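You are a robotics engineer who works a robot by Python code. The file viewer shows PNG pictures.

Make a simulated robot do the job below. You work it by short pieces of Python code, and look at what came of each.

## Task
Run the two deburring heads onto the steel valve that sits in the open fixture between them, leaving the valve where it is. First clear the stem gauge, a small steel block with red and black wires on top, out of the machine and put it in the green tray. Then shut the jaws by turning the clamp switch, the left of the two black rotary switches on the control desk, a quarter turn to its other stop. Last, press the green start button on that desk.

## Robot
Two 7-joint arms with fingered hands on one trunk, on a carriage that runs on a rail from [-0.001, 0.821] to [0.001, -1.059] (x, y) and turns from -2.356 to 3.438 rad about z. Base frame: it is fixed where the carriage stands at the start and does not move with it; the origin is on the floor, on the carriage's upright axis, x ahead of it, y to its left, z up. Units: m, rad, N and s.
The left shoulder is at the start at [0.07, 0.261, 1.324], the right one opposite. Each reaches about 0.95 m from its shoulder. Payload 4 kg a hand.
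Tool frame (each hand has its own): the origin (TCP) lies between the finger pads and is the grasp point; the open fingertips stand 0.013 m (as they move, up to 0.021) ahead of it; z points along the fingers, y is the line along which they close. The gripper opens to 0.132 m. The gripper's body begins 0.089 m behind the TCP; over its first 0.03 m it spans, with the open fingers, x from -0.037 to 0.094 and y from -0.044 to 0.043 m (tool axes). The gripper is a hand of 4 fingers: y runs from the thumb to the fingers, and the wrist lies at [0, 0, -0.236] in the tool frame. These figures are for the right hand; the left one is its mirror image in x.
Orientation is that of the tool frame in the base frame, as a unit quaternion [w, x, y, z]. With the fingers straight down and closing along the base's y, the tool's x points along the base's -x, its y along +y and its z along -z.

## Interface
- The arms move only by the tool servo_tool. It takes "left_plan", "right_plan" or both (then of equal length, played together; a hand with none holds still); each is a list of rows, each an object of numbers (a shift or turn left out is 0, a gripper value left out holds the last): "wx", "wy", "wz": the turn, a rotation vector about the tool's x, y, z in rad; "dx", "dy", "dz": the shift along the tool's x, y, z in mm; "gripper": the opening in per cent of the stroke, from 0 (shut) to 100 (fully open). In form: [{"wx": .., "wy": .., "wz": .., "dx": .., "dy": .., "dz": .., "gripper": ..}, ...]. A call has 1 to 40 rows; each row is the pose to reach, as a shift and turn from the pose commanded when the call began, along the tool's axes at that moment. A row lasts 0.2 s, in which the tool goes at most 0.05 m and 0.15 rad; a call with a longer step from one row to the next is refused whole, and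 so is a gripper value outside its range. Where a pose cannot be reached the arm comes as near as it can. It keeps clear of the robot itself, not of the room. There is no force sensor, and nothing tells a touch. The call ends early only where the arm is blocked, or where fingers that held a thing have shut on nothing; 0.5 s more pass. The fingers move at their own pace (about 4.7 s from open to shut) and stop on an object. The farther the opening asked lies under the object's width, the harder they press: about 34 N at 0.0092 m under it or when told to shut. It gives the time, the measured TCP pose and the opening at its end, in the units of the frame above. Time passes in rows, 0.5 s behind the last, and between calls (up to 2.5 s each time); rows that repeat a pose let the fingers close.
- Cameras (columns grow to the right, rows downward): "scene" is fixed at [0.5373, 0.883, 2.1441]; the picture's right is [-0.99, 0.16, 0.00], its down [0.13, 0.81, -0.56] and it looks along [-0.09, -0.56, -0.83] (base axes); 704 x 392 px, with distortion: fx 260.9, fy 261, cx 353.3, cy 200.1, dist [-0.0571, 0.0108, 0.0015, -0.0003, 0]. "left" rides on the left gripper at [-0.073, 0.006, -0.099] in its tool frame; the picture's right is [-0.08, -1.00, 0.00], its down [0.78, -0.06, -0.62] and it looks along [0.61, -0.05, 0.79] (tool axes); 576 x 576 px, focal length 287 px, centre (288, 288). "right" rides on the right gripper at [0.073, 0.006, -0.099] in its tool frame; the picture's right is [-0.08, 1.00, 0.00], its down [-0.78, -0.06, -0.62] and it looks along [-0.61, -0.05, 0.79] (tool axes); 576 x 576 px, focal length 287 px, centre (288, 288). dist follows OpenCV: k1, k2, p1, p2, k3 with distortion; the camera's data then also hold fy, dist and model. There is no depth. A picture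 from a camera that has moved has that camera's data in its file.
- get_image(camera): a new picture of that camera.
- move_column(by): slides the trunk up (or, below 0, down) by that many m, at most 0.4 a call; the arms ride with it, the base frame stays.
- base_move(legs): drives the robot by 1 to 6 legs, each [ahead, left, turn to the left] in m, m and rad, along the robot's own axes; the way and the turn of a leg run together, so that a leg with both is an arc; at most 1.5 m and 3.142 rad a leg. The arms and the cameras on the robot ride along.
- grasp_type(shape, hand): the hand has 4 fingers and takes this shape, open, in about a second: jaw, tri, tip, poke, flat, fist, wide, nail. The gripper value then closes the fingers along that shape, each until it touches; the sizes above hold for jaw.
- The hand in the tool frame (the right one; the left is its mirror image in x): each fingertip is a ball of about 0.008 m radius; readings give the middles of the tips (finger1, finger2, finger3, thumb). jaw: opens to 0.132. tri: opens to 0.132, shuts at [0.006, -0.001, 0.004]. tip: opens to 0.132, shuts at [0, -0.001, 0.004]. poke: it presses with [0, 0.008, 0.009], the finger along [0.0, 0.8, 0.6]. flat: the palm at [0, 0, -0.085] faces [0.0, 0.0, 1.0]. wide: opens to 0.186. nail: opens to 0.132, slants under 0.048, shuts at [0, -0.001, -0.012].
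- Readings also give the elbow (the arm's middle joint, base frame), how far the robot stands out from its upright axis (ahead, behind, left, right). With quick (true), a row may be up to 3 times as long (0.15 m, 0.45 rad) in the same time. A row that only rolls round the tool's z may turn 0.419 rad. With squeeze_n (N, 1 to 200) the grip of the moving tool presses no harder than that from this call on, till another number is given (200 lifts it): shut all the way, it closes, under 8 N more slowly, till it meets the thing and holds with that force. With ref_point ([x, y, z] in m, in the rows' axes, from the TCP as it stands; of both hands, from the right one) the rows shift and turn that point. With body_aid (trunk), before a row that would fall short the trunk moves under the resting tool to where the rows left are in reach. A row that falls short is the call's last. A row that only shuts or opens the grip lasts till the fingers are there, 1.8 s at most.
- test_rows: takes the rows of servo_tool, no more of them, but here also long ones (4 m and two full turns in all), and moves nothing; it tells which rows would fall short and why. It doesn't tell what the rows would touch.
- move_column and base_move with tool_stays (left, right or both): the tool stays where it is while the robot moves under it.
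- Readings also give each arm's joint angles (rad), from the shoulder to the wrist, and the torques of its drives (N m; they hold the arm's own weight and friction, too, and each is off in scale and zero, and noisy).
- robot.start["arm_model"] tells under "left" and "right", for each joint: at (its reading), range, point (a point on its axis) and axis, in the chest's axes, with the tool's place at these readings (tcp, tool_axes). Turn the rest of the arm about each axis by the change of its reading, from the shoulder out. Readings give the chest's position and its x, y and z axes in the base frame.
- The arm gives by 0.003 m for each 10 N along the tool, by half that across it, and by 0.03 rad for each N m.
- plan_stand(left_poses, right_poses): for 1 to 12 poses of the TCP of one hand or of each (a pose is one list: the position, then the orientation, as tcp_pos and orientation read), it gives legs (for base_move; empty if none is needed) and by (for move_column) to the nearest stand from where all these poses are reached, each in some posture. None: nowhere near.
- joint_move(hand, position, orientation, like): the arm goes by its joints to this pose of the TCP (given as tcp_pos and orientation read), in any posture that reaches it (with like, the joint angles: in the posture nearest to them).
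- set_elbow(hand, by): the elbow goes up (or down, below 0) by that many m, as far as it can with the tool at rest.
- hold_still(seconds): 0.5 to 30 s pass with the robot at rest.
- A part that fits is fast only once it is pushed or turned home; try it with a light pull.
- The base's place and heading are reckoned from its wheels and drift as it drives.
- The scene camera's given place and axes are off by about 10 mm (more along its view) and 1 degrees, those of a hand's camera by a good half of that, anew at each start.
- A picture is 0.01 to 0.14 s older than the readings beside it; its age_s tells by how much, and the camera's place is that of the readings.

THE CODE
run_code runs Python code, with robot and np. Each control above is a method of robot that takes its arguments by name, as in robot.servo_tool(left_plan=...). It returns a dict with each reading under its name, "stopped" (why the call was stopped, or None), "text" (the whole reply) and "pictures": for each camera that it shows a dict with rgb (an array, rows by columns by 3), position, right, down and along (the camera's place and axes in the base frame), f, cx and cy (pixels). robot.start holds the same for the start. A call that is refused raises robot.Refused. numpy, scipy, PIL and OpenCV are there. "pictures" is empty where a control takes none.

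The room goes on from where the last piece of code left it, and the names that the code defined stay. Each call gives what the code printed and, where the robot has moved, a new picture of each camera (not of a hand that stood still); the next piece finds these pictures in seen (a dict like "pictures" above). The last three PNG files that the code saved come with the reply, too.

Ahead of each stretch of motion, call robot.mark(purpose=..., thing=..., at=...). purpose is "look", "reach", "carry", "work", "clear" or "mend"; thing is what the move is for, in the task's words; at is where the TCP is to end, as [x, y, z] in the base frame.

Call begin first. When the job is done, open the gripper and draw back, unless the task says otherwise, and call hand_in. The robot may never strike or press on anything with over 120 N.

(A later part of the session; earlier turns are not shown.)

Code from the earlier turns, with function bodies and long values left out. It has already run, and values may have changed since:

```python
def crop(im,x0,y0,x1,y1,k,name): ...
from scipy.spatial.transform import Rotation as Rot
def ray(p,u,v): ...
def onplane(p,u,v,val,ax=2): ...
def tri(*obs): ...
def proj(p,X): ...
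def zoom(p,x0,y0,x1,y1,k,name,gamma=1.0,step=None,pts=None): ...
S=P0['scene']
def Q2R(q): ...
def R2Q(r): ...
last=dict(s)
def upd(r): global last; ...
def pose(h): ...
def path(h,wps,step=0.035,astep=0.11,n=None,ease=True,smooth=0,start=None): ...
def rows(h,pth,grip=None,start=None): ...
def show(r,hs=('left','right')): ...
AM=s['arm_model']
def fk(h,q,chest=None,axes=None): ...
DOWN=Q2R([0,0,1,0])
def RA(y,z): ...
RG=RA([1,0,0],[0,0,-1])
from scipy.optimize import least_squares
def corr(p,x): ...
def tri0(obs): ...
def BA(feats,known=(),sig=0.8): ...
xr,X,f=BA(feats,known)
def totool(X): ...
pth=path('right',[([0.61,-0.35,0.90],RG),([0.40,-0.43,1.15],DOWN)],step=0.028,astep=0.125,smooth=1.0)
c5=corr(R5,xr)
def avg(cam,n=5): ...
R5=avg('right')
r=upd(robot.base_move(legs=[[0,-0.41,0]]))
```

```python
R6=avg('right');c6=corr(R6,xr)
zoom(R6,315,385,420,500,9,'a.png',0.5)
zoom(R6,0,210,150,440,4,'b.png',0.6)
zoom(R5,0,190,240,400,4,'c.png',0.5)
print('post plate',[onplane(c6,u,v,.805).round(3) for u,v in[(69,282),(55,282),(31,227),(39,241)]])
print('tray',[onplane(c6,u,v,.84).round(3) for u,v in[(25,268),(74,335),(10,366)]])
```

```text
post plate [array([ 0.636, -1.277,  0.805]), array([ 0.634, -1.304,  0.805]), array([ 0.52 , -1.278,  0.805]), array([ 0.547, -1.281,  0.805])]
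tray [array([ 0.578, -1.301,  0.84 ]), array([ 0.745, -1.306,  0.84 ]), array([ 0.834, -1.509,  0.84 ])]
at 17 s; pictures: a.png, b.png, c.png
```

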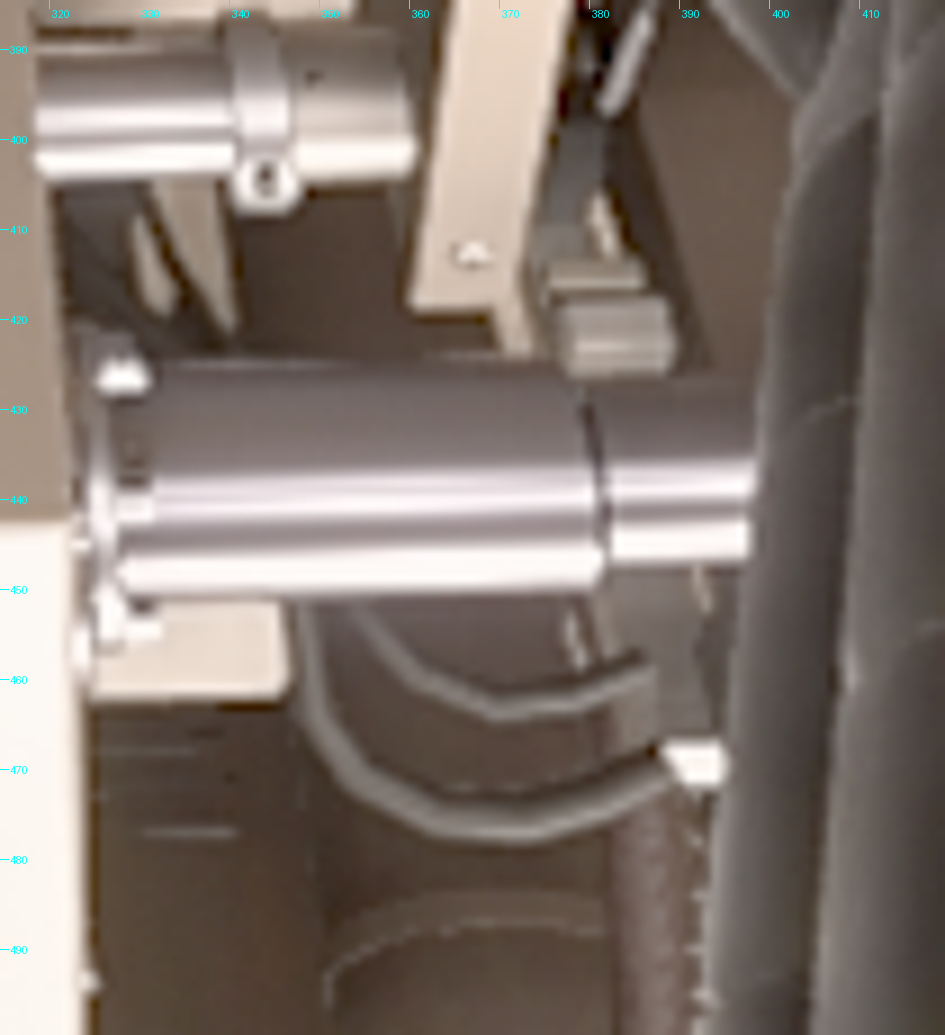

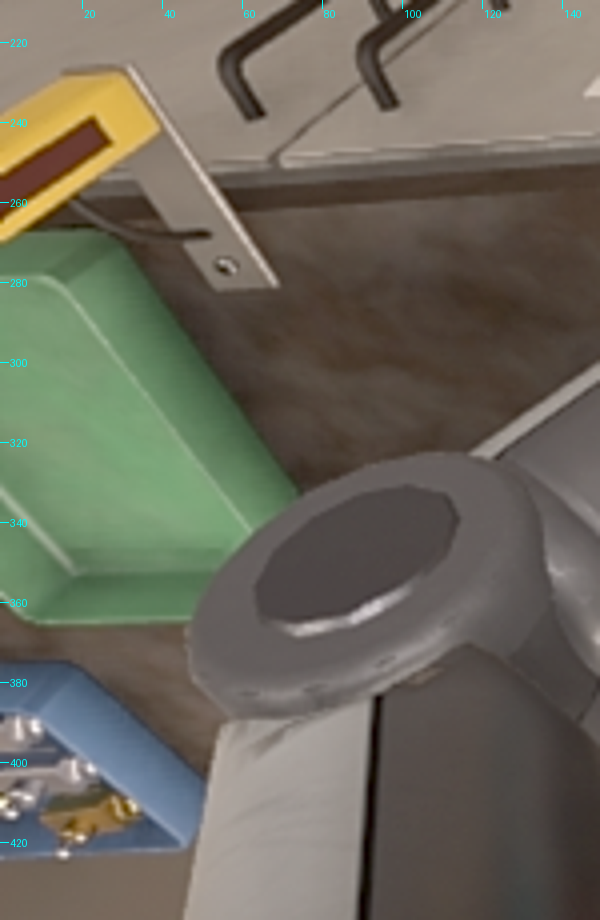

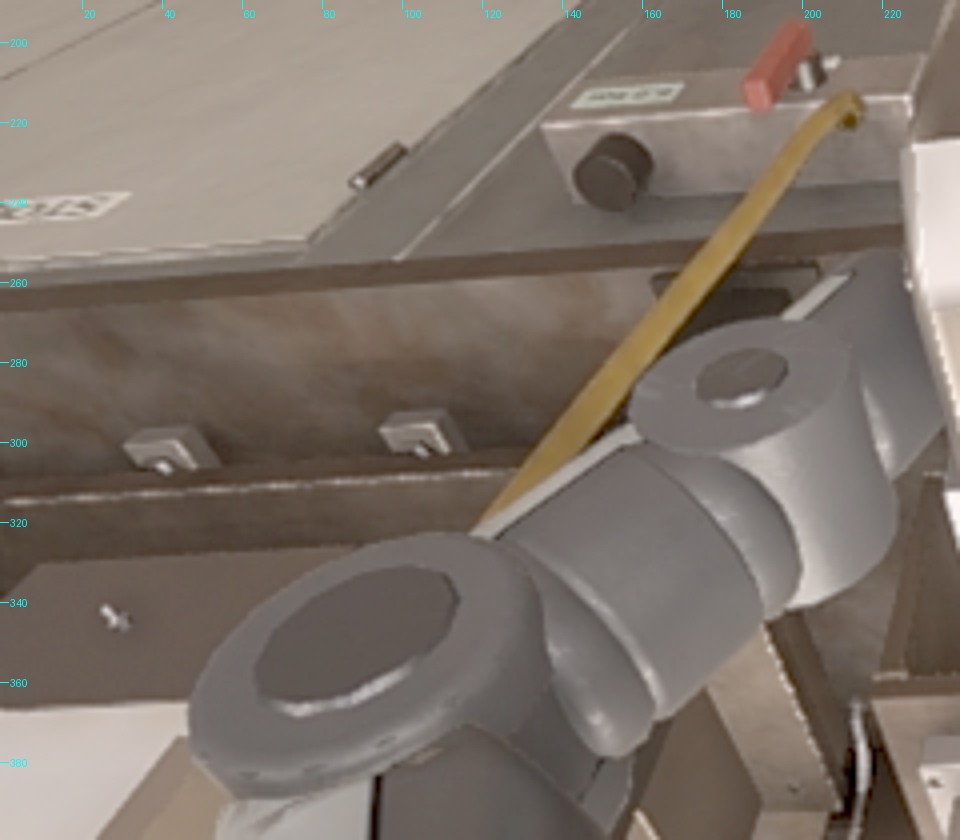

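```python
print('cabinet foot',onplane(S,375,88,0))
robot.mark(purpose='carry',thing='stem gauge',at=[0.405,-1.465,1.15])
r=upd(robot.base_move(legs=[[0,-0.63,0]]));show(r)
```

```text
cabinet foot [-0.32634739 -2.43224114  0.        ]
stopped None t 21.0 base [0.0061, -1.0256, -0.005] chest [0.0009, -1.0232, 1.3236] out [0.458, 0.218, 2.057, 0.699]
left tcp_pos=[0.3239, -0.6623, 1.2335] orientation=[0.0, 0.003, 1.0, -0.002] width=0.1318 elbow=[0.0939, -0.4227, 1.4736] joint angles=[0.07, 1.958, 0.195, 2.255, -1.105, 1.524, -0.873] joint torques=[7.09, 12.41, 9.47, -3.72, 1.12, 0.11, -0.21]
right tcp_pos=[0.4027, -1.4562, 1.1498] orientation=[-0.006, 0.005, 1.0, -0.002] width=0.0333 elbow=[0.1292, -1.6577, 1.3327] joint angles=[1.662, 1.484, -1.44, 2.388, 1.747, -1.726, -0.648] joint torques=[8.08, -1.31, 7.77, -0.67, -1.76, -0.09, -0.02]
at 21 s; pictures: scene, right, left
```

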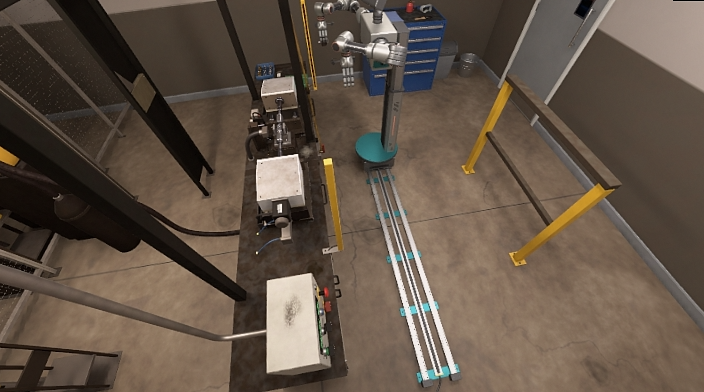

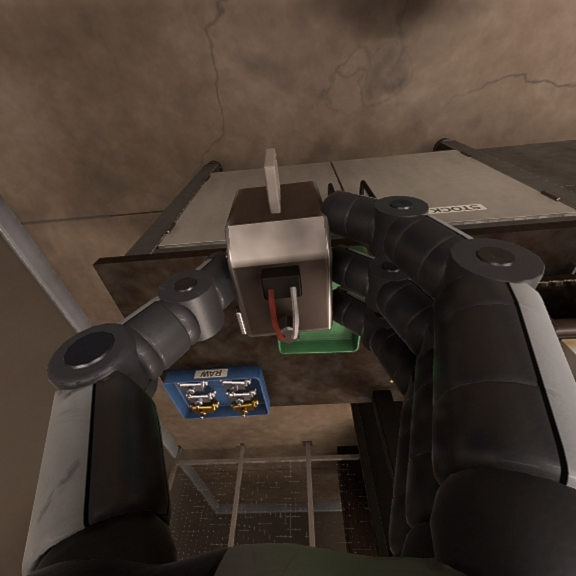

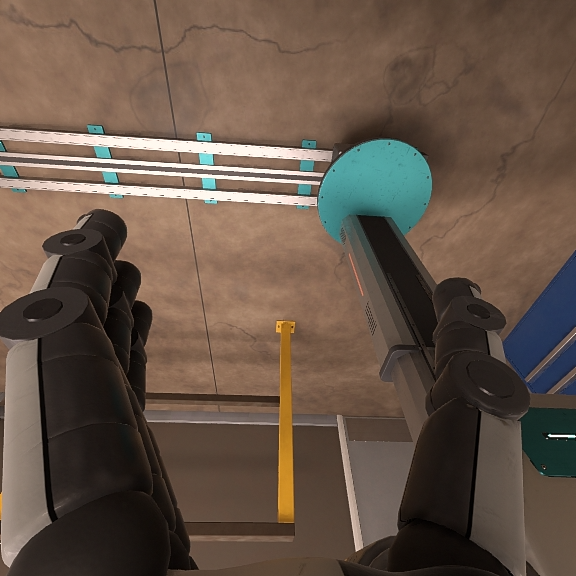

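```python
R7=avg('right');c7=corr(R7,xr)
zoom(R7,260,225,400,370,7,'a.png',0.6)
print('far -y rim',tri((c6,8,365),(c7,278,354)))
print('near +y rim',tri((c6,25,267),(c7,367,246)))
print('far -y floor',tri((c6,19,353),(c7,282,341)))
print('blue',tri((c6,46,422),(c7,271,414)),tri((c6,17,375),(c7,262,367)))
print([onplane(c7,u,v,.835).round(3) for u,v in[(278,354),(359,350),(367,246)]])
print('bench corner',onplane(c7,95,264,.8))
S7=avg('scene');zoom(S7,285,0,420,110,8,'b.png',0.7)
print(fk('right',last['right_joint angles'])[0].round(3))
```

```text
far -y rim (array([ 0.8308, -1.5124,  0.8392]), [0.0001, 0.0001])
near +y rim (array([ 0.5929, -1.3329,  0.8109]), [0.0002, 0.0002])
far -y floor (array([ 0.8234, -1.5034,  0.81  ]), [0.0008, 0.0008])
blue (array([ 1.0612, -1.5557,  0.8512]), [0.0016, 0.0016]) (array([ 0.9027, -1.5599,  0.8149]), [0.0017, 0.0017])
[array([ 0.836, -1.513,  0.835]), array([ 0.837, -1.336,  0.835]), array([ 0.578, -1.339,  0.835])]
bench corner [ 0.59481505 -1.82991351  0.8       ]
[[ 0.07  -1.212  1.324]
 [ 0.069 -1.285  1.324]
 [ 0.078 -1.396  1.325]
 [ 0.13  -1.654  1.334]
 [ 0.218 -1.59   1.354]
 [ 0.405 -1.454  1.386]
 [ 0.405 -1.455  1.331]
 [ 0.402 -1.455  1.15 ]]
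at 21 s; pictures: a.png, b.png
```

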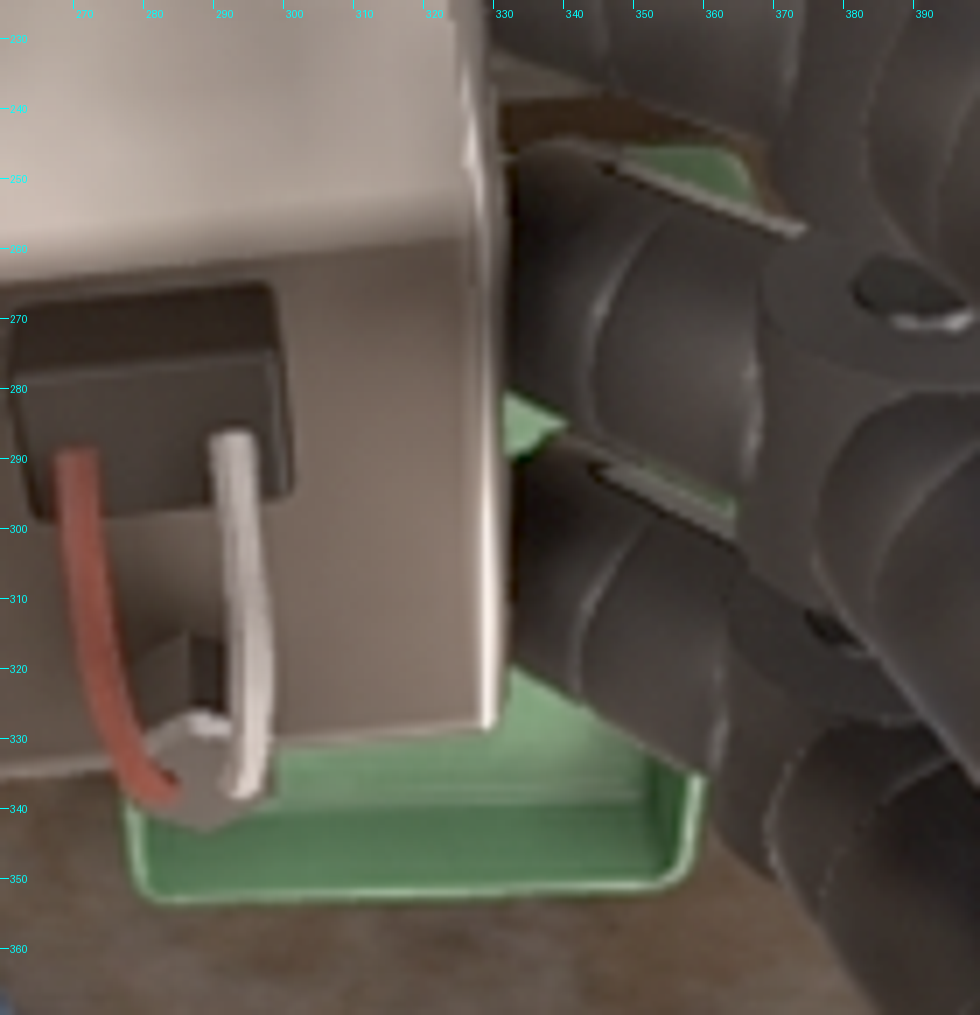

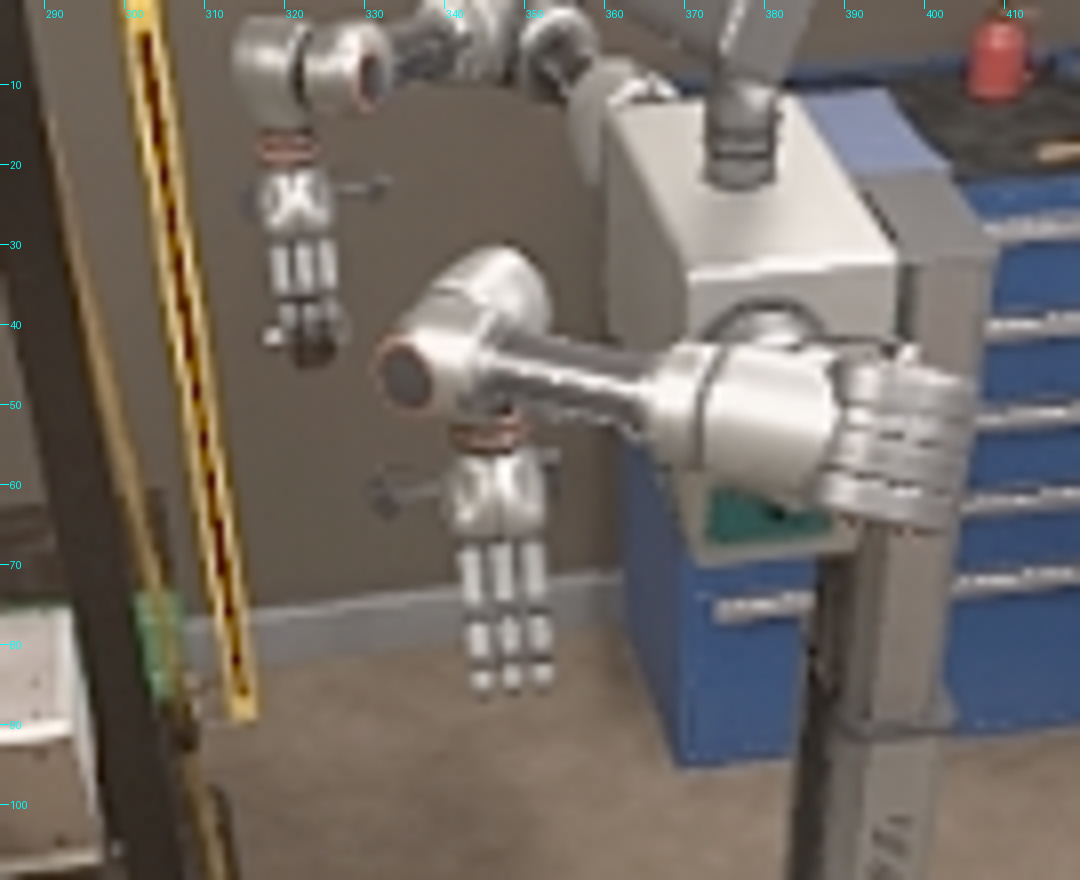

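```python
robot.mark(purpose='carry',thing='stem gauge',at=[0.69,-1.44,0.848])
pth=path('right',[([0.53,-1.495,1.045],DOWN),([0.635,-1.485,0.96],DOWN),([0.69,-1.44,0.90],DOWN),([0.69,-1.44,0.868],DOWN)],step=0.03,smooth=1.2)
pl=rows('right',pth);t=robot.test_rows(right_plan=pl);print(t['text'])
if 'every row is in reach' in t:
    r=upd(robot.servo_tool(right_plan=pl));show(r,['right'])
```

```text
every row is in reach
right fingertips at the last pose, as now bent (base frame): [[0.667, -1.418, 0.863], [0.69, -1.418, 0.863], [0.713, -1.417, 0.863], [0.69, -1.467, 0.865]]
stopped None t 25.6 base [0.0061, -1.0261, -0.005] chest [0.0017, -1.0255, 1.3225] out [0.739, 0.219, 2.058, 0.528]
right tcp_pos=[0.6896, -1.4401, 0.8673] orientation=[0.0, 0.003, 1.0, -0.001] width=0.0332 elbow=[0.3675, -1.485, 1.2213] joint angles=[1.244, 0.642, -1.628, 1.066, 1.456, -1.225, -1.121] joint torques=[20.07, 4.24, 6.44, 0.59, -1.7, -0.02, -0.07]
at 26 s; pictures: scene, right
```

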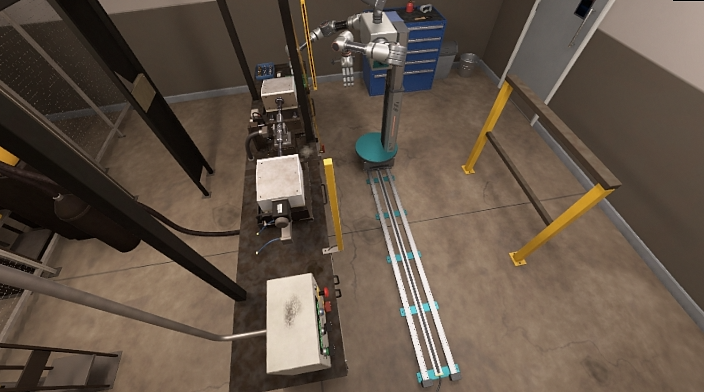

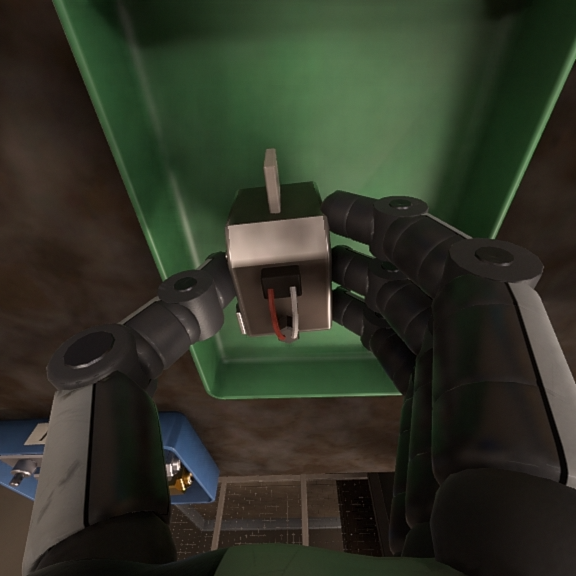

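```python
R8=seen['right']
r=upd(robot.servo_tool(right_plan=[dict(dz=d) for d in(6,12,16,19,20.5)]));show(r,['right'])
```

```text
stopped None t 26.8 base [0.0061, -1.0261, -0.005] chest [0.0014, -1.0269, 1.3235] out [0.738, 0.218, 2.058, 0.518]
right tcp_pos=[0.6885, -1.4414, 0.8499] orientation=[0.002, 0.001, 1.0, 0.0] width=0.0332 elbow=[0.3704, -1.479, 1.2104] joint angles=[1.215, 0.614, -1.623, 1.009, 1.454, -1.197, -1.148] joint torques=[16.47, 3.23, 4.94, 0.55, -0.82, -0.08, -0.2]
at 27 s; pictures: scene, right
```

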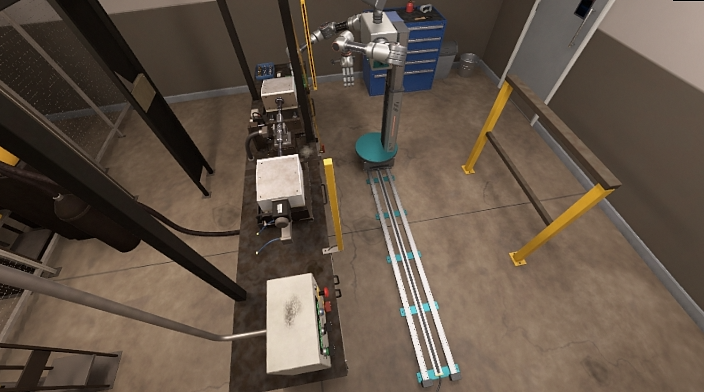

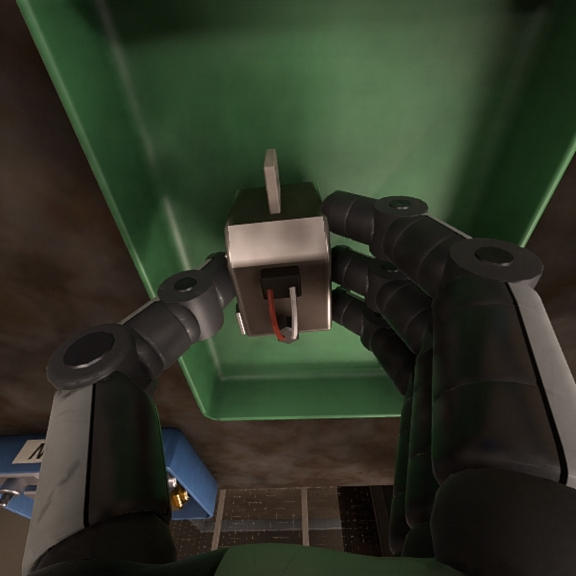

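```python
FWD=RA([0,1,0],[1,0,0])
by=last['chest position'][1]
def pitch(a): return RA([0,1,0],[np.sin(np.radians(a)),0,-np.cos(np.radians(a))])
for mid,end in [([0.44,by+0.40,1.02],[0.42,by+0.36,1.02]),([0.44,by+0.45,1.03],[0.42,by+0.45,1.03]),([0.44,by+0.36,1.0],[0.43,by+0.30,1.0])]:
    lp=path('left',[(mid,pitch(40)),(end,FWD)],n=20,smooth=2)
    t=robot.test_rows(left_plan=rows('left',lp));print(t['text'])
def ik(h,p,r,q0,chest=None,w=0.02):
    lo,hi=np.array(AM[h]['range']).T
    def res(q):
        pts,T=fk(h,q,chest);return np.r_[(pts[-1]-p)*5,(Rot.from_matrix(T.T).inv()*r).as_rotvec(),w*(q-q0)]
    o=least_squares(res,np.clip(q0,lo+1e-3,hi-1e-3),bounds=(lo,hi));return o.x,np.linalg.norm(o.fun[:6])
q=np.array(last['left_joint angles'])
for p_,r_ in path('left',[([0.44,by+0.40,1.02],pitch(40)),([0.42,by+0.36,1.02],FWD),([0.60,by+0.36,0.95],FWD)],n=20,smooth=2):
    q,e=ik('left',p_,r_,q);print(q.round(2),round(e,4),fk('left',q)[0][3].round(2))
```

```text
every row is in reach
left fingertips at the last pose, as now bent (base frame): [[0.425, -0.591, 1.044], [0.425, -0.591, 1.021], [0.425, -0.591, 0.998], [0.424, -0.741, 1.021]]
every row is in reach
left fingertips at the last pose, as now bent (base frame): [[0.425, -0.501, 1.054], [0.425, -0.501, 1.031], [0.425, -0.501, 1.008], [0.424, -0.651, 1.031]]
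every row is in reach
left fingertips at the last pose, as now bent (base frame): [[0.435, -0.651, 1.024], [0.435, -0.651, 1.001], [0.435, -0.651, 0.978], [0.434, -0.801, 1.001]]
[ 0.09  1.91  0.16  2.28 -1.18  1.5  -0.85] 0.0001 [ 0.09 -0.42  1.46]
[ 0.12  1.83  0.1   2.32 -1.33  1.45 -0.82] 0.0002 [ 0.09 -0.41  1.42]
[ 0.24  1.78 -0.1   2.36 -1.51  1.34 -0.8 ] 0.0008 [ 0.09 -0.4   1.4 ]
[ 0.28  1.8  -0.28  2.39 -1.68  1.15 -0.75] 0.0005 [ 0.08 -0.4   1.41]
[ 0.26  1.78 -0.39  2.4  -1.9   1.01 -0.66] 0.0003 [ 0.09 -0.4   1.4 ]
[ 0.24  1.75 -0.48  2.41 -2.15  0.92 -0.54] 0.0003 [ 0.09 -0.4   1.38]
[ 0.23  1.71 -0.56  2.44 -2.42  0.87 -0.38] 0.0004 [ 0.09 -0.4   1.36]
[ 0.22  1.68 -0.65  2.49 -2.72  0.87 -0.19] 0.0005 [ 0.09 -0.39  1.35]
[ 1.77  1.7  -2.2   2.51 -2.86  0.87 -0.26] 0.0245 [ 0.06 -0.39  1.3 ]
[ 2.18  2.02 -2.57  2.51 -2.86  0.74 -0.58] 0.0575 [-0.03 -0.42  1.22]
[ 2.19  2.22 -2.57  2.49 -2.86  0.57 -0.76] 0.1094 [-0.08 -0.46  1.18]
[ 2.18  2.35 -2.57  2.47 -2.86  0.42 -0.88] 0.1612 [-0.11 -0.49  1.16]
[ 2.17  2.41 -2.57  2.44 -2.86  0.28 -0.95] 0.2292 [-0.13 -0.5   1.15]
[ 2.18  2.42 -2.57  2.39 -2.86  0.17 -0.97] 0.3261 [-0.13 -0.51  1.15]
[ 2.19  2.34 -2.57  2.37 -2.86  0.19 -0.91] 0.3972 [-0.11 -0.48  1.16]
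[ 2.2   2.19 -2.57  2.32 -2.86  0.22 -0.8 ] 0.4911 [-0.07 -0.45  1.18]
[ 2.19  1.97 -2.57  2.25 -2.86  0.24 -0.64] 0.598 [-0.02 -0.42  1.23]
[ 2.16  1.66 -2.57  2.16 -2.86  0.31 -0.38] 0.6933 [ 0.08 -0.39  1.29]
[-0.24  0.41  0.11  1.81 -2.86  0.02 -1.42] 0.0022 [ 0.02 -0.61  0.99]
[-0.21  0.41  0.09  1.77 -2.86  0.01 -1.43] 0.0 [ 0.03 -0.61  0.98]
at 27 s; pictures: scene
```

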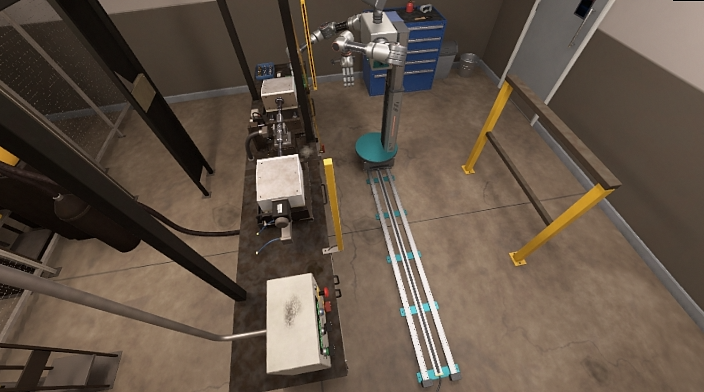

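```python
def roll(a,base=FWD): return base*Rot.from_rotvec([0,0,np.radians(a)])
lp=path('left',[([0.44,by+0.40,1.02],pitch(40)),([0.42,by+0.36,1.02],FWD)],n=20,smooth=2)
for dy in (0.36,0.2):
  for a0,a1 in[(-45,45),(45,-45),(0,90),(0,-90),(90,0),(-90,0)]:
    ex=[(np.array([0.55,by+dy,0.95]),roll(a0)),(np.array([0.61,by+dy,0.95]),roll(a0)),(np.array([0.61,by+dy,0.95]),roll(a1))]
    t=robot.test_rows(left_plan=rows('left',lp+ex));print(dy,a0,a1,t['text'].split('\n')[0])
rp=path('right',[([0.688,-1.442,0.905],DOWN),([0.63,-1.485,0.95],DOWN),([0.52,-1.495,0.98],DOWN),([0.38,-1.44,1.0],DOWN)],n=20,smooth=1.2)
t=robot.test_rows(left_plan=rows('left',lp),right_plan=rows('right',rp));print(t['text'])
def steps(pl):
    a=np.array([[0]*6]+[[r.get(k,0) for k in('dx','dy','dz','wx','wy','wz')] for r in pl]);return np.linalg.norm(np.diff(a[:,:3],axis=0),axis=1).max(),np.linalg.norm(np.diff(a[:,3:],axis=0),axis=1).max()
print(steps(rows('left',lp)),steps(rows('right',rp)))
```

```text
0.36 -45 45 every row is in reach
0.36 45 -45 every row is in reach
0.36 0 90 every row is in reach
0.36 0 -90 every row is in reach
0.36 90 0 every row is in reach
0.36 -90 0 every row is in reach
0.2 -45 45 every row is in reach
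0.2 45 -45 every row is in reach
0.2 0 90 left hand would fall short: row 23 (row 23: joint 5, 7 at its end (1 is at the shoulder); short by 0.001 m and 0.541 rad; another posture of the arm reaches the last pose; with body_aid the robot looks for a place from which the rows are in reach)
0.2 0 -90 every row is in reach
0.2 90 0 left hand would fall short: row 21, 22, 23 (row 21: joint 5, 7 at its end (1 is at the shoulder); short by 0.051 m and 0.401 rad; another posture of the arm reaches the last pose; with body_aid the robot looks for a place from which the rows are in reach)
0.2 -90 0 every row is in reach
every row is in reach
left fingertips at the last pose, as now bent (base frame): [[0.425, -0.591, 1.044], [0.425, -0.591, 1.021], [0.425, -0.591, 0.998], [0.424, -0.741, 1.021]]
right fingertips at the last pose, as now bent (base frame): [[0.359, -1.417, 0.994], [0.382, -1.417, 0.994], [0.405, -1.416, 0.994], [0.382, -1.466, 0.996]]
(np.float64(28.63856616884776), np.float64(0.09000712093539423)) (np.float64(22.206399552476995), np.float64(0.001802175991056291))
at 27 s; pictures: scene
```

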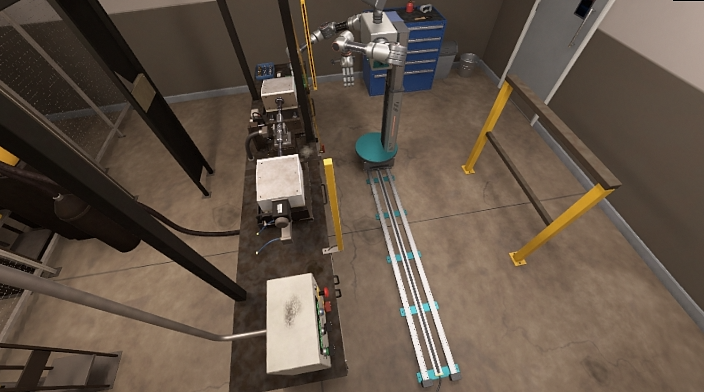

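```python
robot.mark(purpose='clear',thing='stem gauge',at=[0.38,-1.44,1.0])
r=upd(robot.servo_tool(right_plan=[dict(gripper=46)]));show(r,['right'])
N=17
lp=path('left',[([0.44,by+0.40,1.02],pitch(40)),([0.42,by+0.36,1.02],FWD)],n=N,smooth=2)
rp=path('right',[([0.688,-1.442,0.915],DOWN),([0.63,-1.485,0.955],DOWN),([0.52,-1.495,0.98],DOWN),([0.38,-1.45,1.0],DOWN)],n=N,smooth=1.0)
r=upd(robot.servo_tool(left_plan=rows('left',lp,grip=np.linspace(98,50,N)),right_plan=rows('right',rp)));show(r)
```

```text
stopped None t 28.2 base [0.0061, -1.0261, -0.005] chest [0.0017, -1.0268, 1.3233] out [0.738, 0.219, 2.058, 0.517]
right tcp_pos=[0.6903, -1.4417, 0.8479] orientation=[0.001, 0.001, 1.0, -0.001] width=0.0606 elbow=[0.3689, -1.4795, 1.2054] joint angles=[1.213, 0.611, -1.623, 1.004, 1.452, -1.196, -1.15] joint torques=[16.65, 4.07, 4.72, 0.45, -1.04, 0.04, -0.11]
stopped None t 33.7 base [0.0061, -1.0261, -0.005] chest [0.0011, -1.0261, 1.3234] out [0.56, 0.218, 2.058, 0.679]
left tcp_pos=[0.4323, -0.6361, 1.0225] orientation=[0.46, 0.002, 0.888, 0.0] width=0.0887 elbow=[0.0249, -0.3996, 1.2634] joint angles=[2.147, 1.827, -2.541, 2.513, -2.84, 0.874, -0.414] joint torques=[3.48, -8.43, 8.91, 2.21, -0.18, -0.16, -0.18]
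right tcp_pos=[0.5072, -1.4876, 0.9834] orientation=[0.0, 0.002, 1.0, 0.002] width=0.0605 elbow=[0.2038, -1.6349, 1.29] joint angles=[1.353, 1.269, -1.618, 1.991, 1.408, -1.363, -0.833] joint torques=[9.75, 3.5, 6.82, 0.59, -1.1, 0.0, -0.14]
at 34 s; pictures: scene, right, left
```

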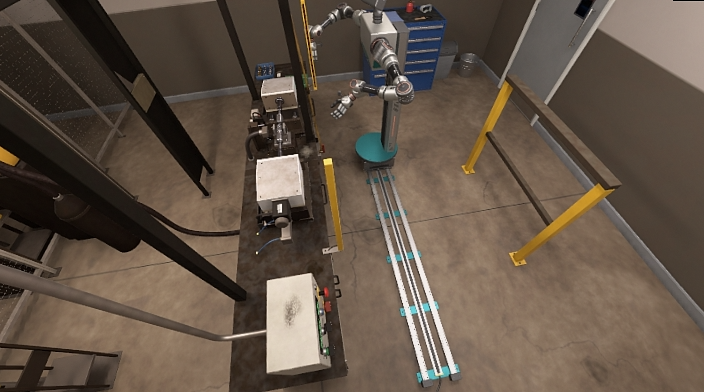

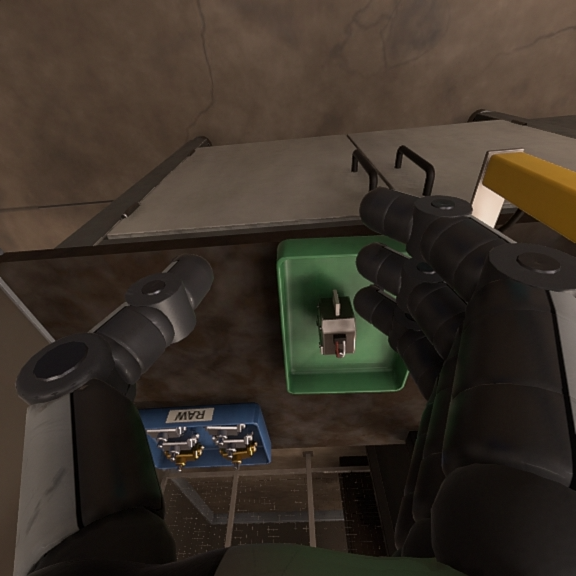

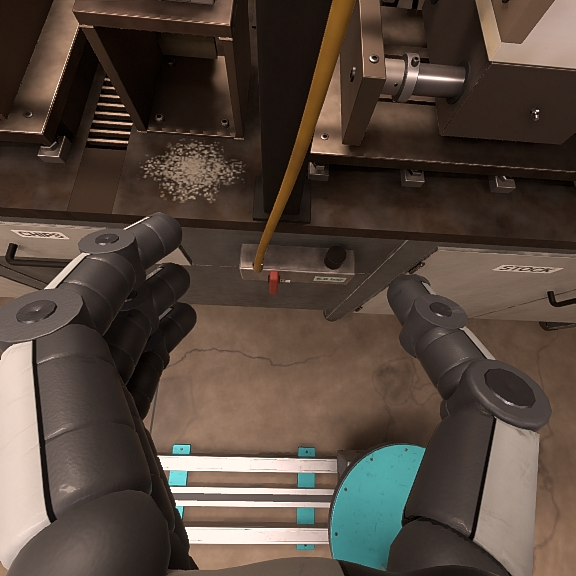

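```python
print(r['text'][:700])
R9=seen['right'];L1=seen['left']
q0=np.array(last['left_joint angles']);lo,hi=np.array(AM['left']['range']).T
rng=np.random.default_rng(0)
sols=[]
for i in range(80):
    q,e=ik('left',np.array([0.43,by+0.36,1.0]),FWD,rng.uniform(lo,hi) if i else q0,w=0.003)
    if e<2e-3: sols.append(q)
sols.sort(key=lambda q:np.linalg.norm(q-q0))
for q in sols[:45]: print(q.round(2),'d',np.linalg.norm(q-q0).round(2),'margin',np.minimum(q-lo,hi-q).min().round(2),(fk('left',q)[0][3]-[0,by,0]).round(2))
```

```text
time: 33.7
left_tcp_pos: [0.4323, -0.6361, 1.0225]
left_orientation: [0.46, 0.002, 0.888, 0.0]
left_width: 0.0887
left_shape: jaw
left_fingertips: [[-0.0234, 0.0532, 0.0054], [-0.0009, 0.0527, 0.0061], [0.0228, 0.0535, 0.0047], [-0.0005, -0.0542, 0.0043]]
left_joint angles: [2.147, 1.827, -2.541, 2.513, -2.84, 0.874, -0.414]
left_joint torques: [3.48, -8.43, 8.91, 2.21, -0.18, -0.16, -0.18]
left_elbow: [0.0249, -0.3996, 1.2634]
left hand out of reach, approached as far as the arm can: row 11 (row 11: joint 3, 4, 5 at its end (1 is at the shoulder); short by 0.005 m and 0.07 rad)
right_tcp_pos: [0.5072, -1.4876, 0.9834]
right_orientation: [0.0, 0.002, 1.0, 0.002]
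right_width: 0.0605
right_sha
[ 0.99  1.23 -2.36  2.08 -1.24 -1.57 -2.29] d 3.74 margin 0.2 [0.18 0.6  1.22]
[ 1.07  1.2  -2.48  2.08 -1.22 -1.61 -2.28] d 3.75 margin 0.09 [0.2  0.6  1.23]
[ 1.09  1.19 -2.5   2.08 -1.21 -1.62 -2.27] d 3.75 margin 0.07 [0.2  0.6  1.23]
[ 0.78  1.27 -2.12  2.07 -1.28 -1.49 -2.32] d 3.77 margin 0.44 [0.16 0.61 1.22]
[ 0.78  1.28 -2.11  2.07 -1.28 -1.49 -2.32] d 3.77 margin 0.44 [0.16 0.61 1.22]
[ 0.66  1.29 -1.97  2.07 -1.3  -1.45 -2.33] d 3.81 margin 0.44 [0.15 0.61 1.21]
[ 0.41  1.3  -1.68  2.07 -1.33 -1.38 -2.35] d 3.91 margin 0.44 [0.12 0.61 1.2 ]
[ 0.4   1.3  -1.67  2.07 -1.33 -1.37 -2.36] d 3.92 margin 0.44 [0.12 0.61 1.2 ]
[ 0.23  1.3  -1.48  2.07 -1.36 -1.33 -2.37] d 4.02 margin 0.44 [0.11 0.61 1.2 ]
[ 0.04  1.29 -1.25  2.07 -1.38 -1.27 -2.38] d 4.14 margin 0.45 [0.09 0.61 1.19]
[-0.74  0.37  0.32  2.22 -2.86 -0.03 -1.37] d 4.52 margin 0.0 [-0.14  0.41  1.05]
[-0.74  0.37  0.32  2.22 -2.86 -0.03 -1.37] d 4.52 margin 0.0 [-0.14  0.41  1.05]
[-0.74  0.37  0.32  2.22 -2.86 -0.03 -1.37] d 4.52 margin 0.0 [-0.14  0.41  1.05]
[-0.74  0.37  0.32  2.22 -2.84 -0.03 -1.38] d 4.52 margin 0.02 [-0.14  0.41  1.05]
[-0.74  0.38  0.29  2.18 -2.66 -0.07 -1.57] d 4.56 margin 0.2 [-0.13  0.41  1.05]
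[-0.54  1.09 -0.51  2.06 -1.52 -0.96 -2.43] d 4.61 margin 0.45 [0.   0.59 1.15]
[-0.57  1.07 -0.46  2.06 -1.53 -0.93 -2.43] d 4.64 margin 0.45 [-0.    0.58  1.15]
[ 1.16  1.22 -2.4   2.45  2.01  1.64  0.51] d 5.13 margin 0.07 [0.2  0.6  1.24]
[ 0.81  1.31 -1.99  2.45  1.98  1.49  0.46] d 5.17 margin 0.06 [0.16 0.61 1.23]
[ 0.73  1.32 -1.9   2.45  1.97  1.47  0.45] d 5.19 margin 0.06 [0.15 0.61 1.23]
[ 0.52  1.34 -1.67  2.45  1.97  1.41  0.43] d 5.27 margin 0.06 [0.13 0.62 1.22]
[ 0.31  1.34 -1.44  2.45  1.96  1.36  0.41] d 5.36 margin 0.06 [0.11 0.62 1.21]
[ 0.31  1.34 -1.44  2.45  1.96  1.36  0.41] d 5.37 margin 0.06 [0.11 0.62 1.21]
[ 0.17  1.33 -1.29  2.45  1.95  1.33  0.4 ] d 5.44 margin 0.06 [0.1  0.62 1.21]
[-0.67  0.07  0.09  2.2  -0.4   0.05  2.09] d 5.56 margin 0.32 [-0.14  0.29  1.01]
[-0.68  0.08  0.07  2.24 -0.18  0.01  1.86] d 5.56 margin 0.27 [-0.14  0.29  1.02]
[-0.67  0.06  0.11  2.17 -0.57  0.09  2.25] d 5.58 margin 0.35 [-0.13  0.29  1.01]
[-0.67  0.06  0.11  2.16 -0.57  0.09  2.26] d 5.58 margin 0.35 [-0.13  0.29  1.01]
[-0.68  0.08  0.07  2.28  0.   -0.03  1.67] d 5.59 margin 0.23 [-0.14  0.29  1.02]
[-0.14  1.3  -0.95  2.45  1.94  1.24  0.37] d 5.63 margin 0.06 [0.08 0.61 1.2 ]
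[-0.65  0.01  0.19  2.11 -0.9   0.18  2.59] d 5.66 margin 0.4 [-0.13  0.27  1.01]
[-0.68  0.04  0.11  2.37  0.47 -0.13  1.21] d 5.73 margin 0.15 [-0.14  0.28  1.01]
[-0.59 -0.13  0.35  2.08 -1.24  0.37  2.88] d 5.79 margin 0.12 [-0.11  0.23  1.  ]
[-0.39  1.24 -0.65  2.45  1.94  1.14  0.34] d 5.81 margin 0.06 [0.05 0.61 1.19]
[-0.49 -0.31  0.54  2.07 -1.45  0.62  3.  ] d 5.91 margin 0.0 [-0.07  0.16  0.99]
[-0.66 -0.04  0.21  2.42  0.82 -0.25  0.87] d 5.93 margin 0.1 [-0.13  0.25  1.01]
[ 2.66  2.    2.55  2.06 -1.49 -1.02 -2.42] d 5.99 margin 0.02 [0.02 0.59 1.16]
[-0.65 -0.07  0.24  2.43  0.89 -0.29  0.79] d 5.99 margin 0.09 [-0.13  0.24  1.01]
[-0.65 -0.08  0.25  2.43  0.91 -0.3   0.77] d 6.01 margin 0.09 [-0.13  0.24  1.01]
[-0.76  0.84 -0.07  2.45  1.98  0.66  0.14] d 6.25 margin 0.06 [-0.08  0.54  1.12]
[-0.47 -0.4   0.54  2.45  1.18 -0.72  0.42] d 6.38 margin 0.0 [-0.06  0.13  1.  ]
[-0.47 -0.4   0.54  2.45  1.18 -0.72  0.42] d 6.38 margin 0.0 [-0.06  0.13  1.  ]
[2.97 1.84 2.24 2.45 1.94 1.23 0.37] d 6.86 margin 0.0 [0.07 0.61 1.2 ]
[2.97 1.84 2.24 2.45 1.94 1.23 0.37] d 6.86 margin 0.0 [0.07 0.61 1.2 ]
[2.71 1.92 2.54 2.45 1.93 1.12 0.33] d 7.04 margin 0.02 [0.04 0.61 1.18]
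at 34 s; pictures: none, as the robot has not moved
```

```python
robot.mark(purpose='clear',thing='stem gauge',at=[0.38,-1.47,1.0])
r=upd(robot.servo_tool(right_plan=rows('right',path('right',[([0.38,-1.47,1.0],DOWN)],n=6))));show(r)
if r['stands out'][0]<0.475:
    robot.mark(purpose='reach',thing='clamp switch',at=[0.43,0.78,1.02])
    r=upd(robot.base_move(legs=[[0,1.42,0]]));show(r)
```

```text
stopped None t 35.8 base [0.0061, -1.0261, -0.005] chest [0.0007, -1.026, 1.3234] out [0.461, 0.219, 2.058, 0.704]
left tcp_pos=[0.432, -0.6361, 1.0226] orientation=[0.461, 0.001, 0.888, 0.0] width=0.0887 elbow=[0.0249, -0.3996, 1.2634] joint angles=[2.147, 1.826, -2.541, 2.513, -2.841, 0.874, -0.412] joint torques=[3.34, -8.06, 9.36, 2.23, -0.12, -0.15, -0.22]
right tcp_pos=[0.379, -1.4724, 0.9983] orientation=[0.0, -0.003, 1.0, 0.0] width=0.0605 elbow=[0.1016, -1.6601, 1.3116] joint angles=[1.281, 1.559, -1.611, 2.417, 1.318, -1.356, -0.695] joint torques=[4.92, 4.6, 5.64, 1.43, -1.2, 0.16, -0.09]
stopped None t 43.1 base [0.0012, 0.4206, -0.0] chest [-0.0006, 0.4193, 1.3232] out [0.461, 0.219, 0.704, 1.689]
left tcp_pos=[0.4287, 0.8134, 1.0232] orientation=[0.461, -0.001, 0.888, 0.002] width=0.0887 elbow=[0.0178, 1.0462, 1.2566] joint angles=[2.143, 1.827, -2.538, 2.512, -2.84, 0.871, -0.415] joint torques=[3.77, -8.42, 8.98, 2.38, -0.15, -0.09, -0.19]
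right tcp_pos=[0.3808, -0.0247, 0.9983] orientation=[0.001, -0.007, 1.0, 0.0] width=0.0605 elbow=[0.1071, -0.2129, 1.3106] joint angles=[1.279, 1.559, -1.611, 2.417, 1.318, -1.356, -0.696] joint torques=[5.14, 5.68, 5.66, 1.41, -1.06, 0.22, -0.16]
at 43 s; pictures: scene, right, left
```

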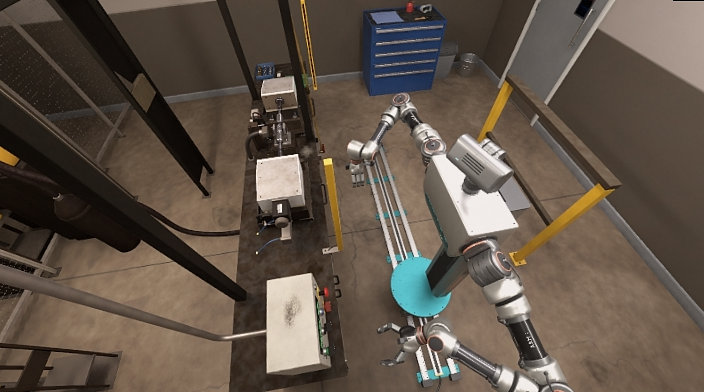

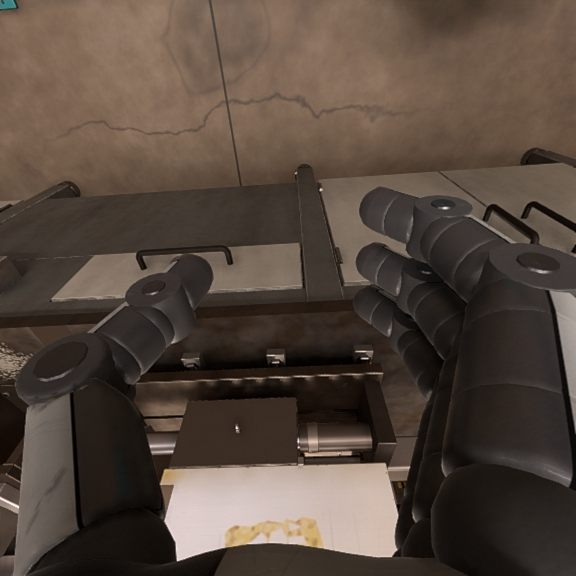

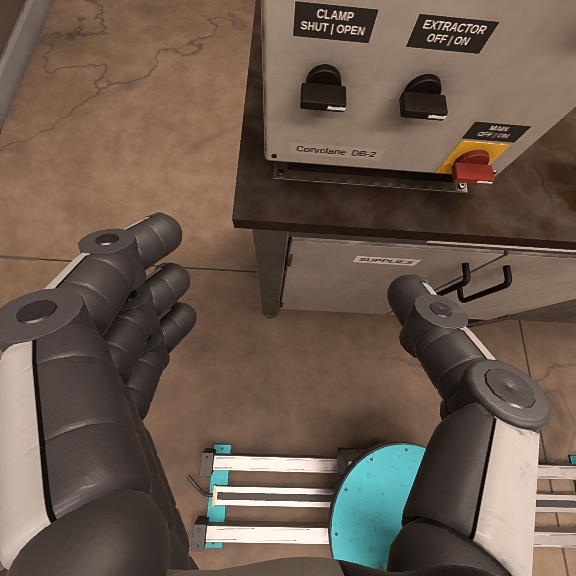

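```python
L2=avg('left');S8=avg('scene',10)
zoom(L2,280,0,390,125,9,'a.png',0.55)
zoom(L2,250,0,576,230,3,'b.png',0.7)
zoom(S8,308,295,348,372,13,'c.png',0.5)
print({k:v for k,v in L2.items() if k!='rgb'})
print('box corner',tri((L2,265,161),(S8,330.5,366)))
print('bench corner',tri((L2,232.5,219),(S8,347.5,375)))
print('clamp front right top',tri((L2,347,105),(S8,333.5,344)))
print('extr front right top',tri((L2,448,114),(S8,330.5,321)))
print('main front right top',tri((L2,495,178),(S8,329.5,300.5)))
```

```text
{'position': array([0.3921, 0.8167, 1.138 ]), 'right': array([ 0.0518, -0.9968,  0.0609]), 'down': array([-0.9562, -0.0671, -0.2847]), 'along': array([ 0.2879, -0.0435, -0.9567]), 'f': 287.2, 'cx': 288.0, 'cy': 288.0, 'age_s': 0.039}
box corner (array([0.6268, 0.8377, 0.8606]), [0.0009, 0.0009])
bench corner (array([0.563 , 0.8766, 0.8326]), [0.0041, 0.0041])
clamp front right top (array([0.5989, 0.7679, 0.9642]), [0.002, 0.002])
extr front right top (array([0.6022, 0.6809, 0.961 ]), [0.0042, 0.0042])
main front right top (array([0.6031, 0.5813, 0.8884]), [0.0075, 0.0075])
at 43 s; pictures: a.png, b.png, c.png
```

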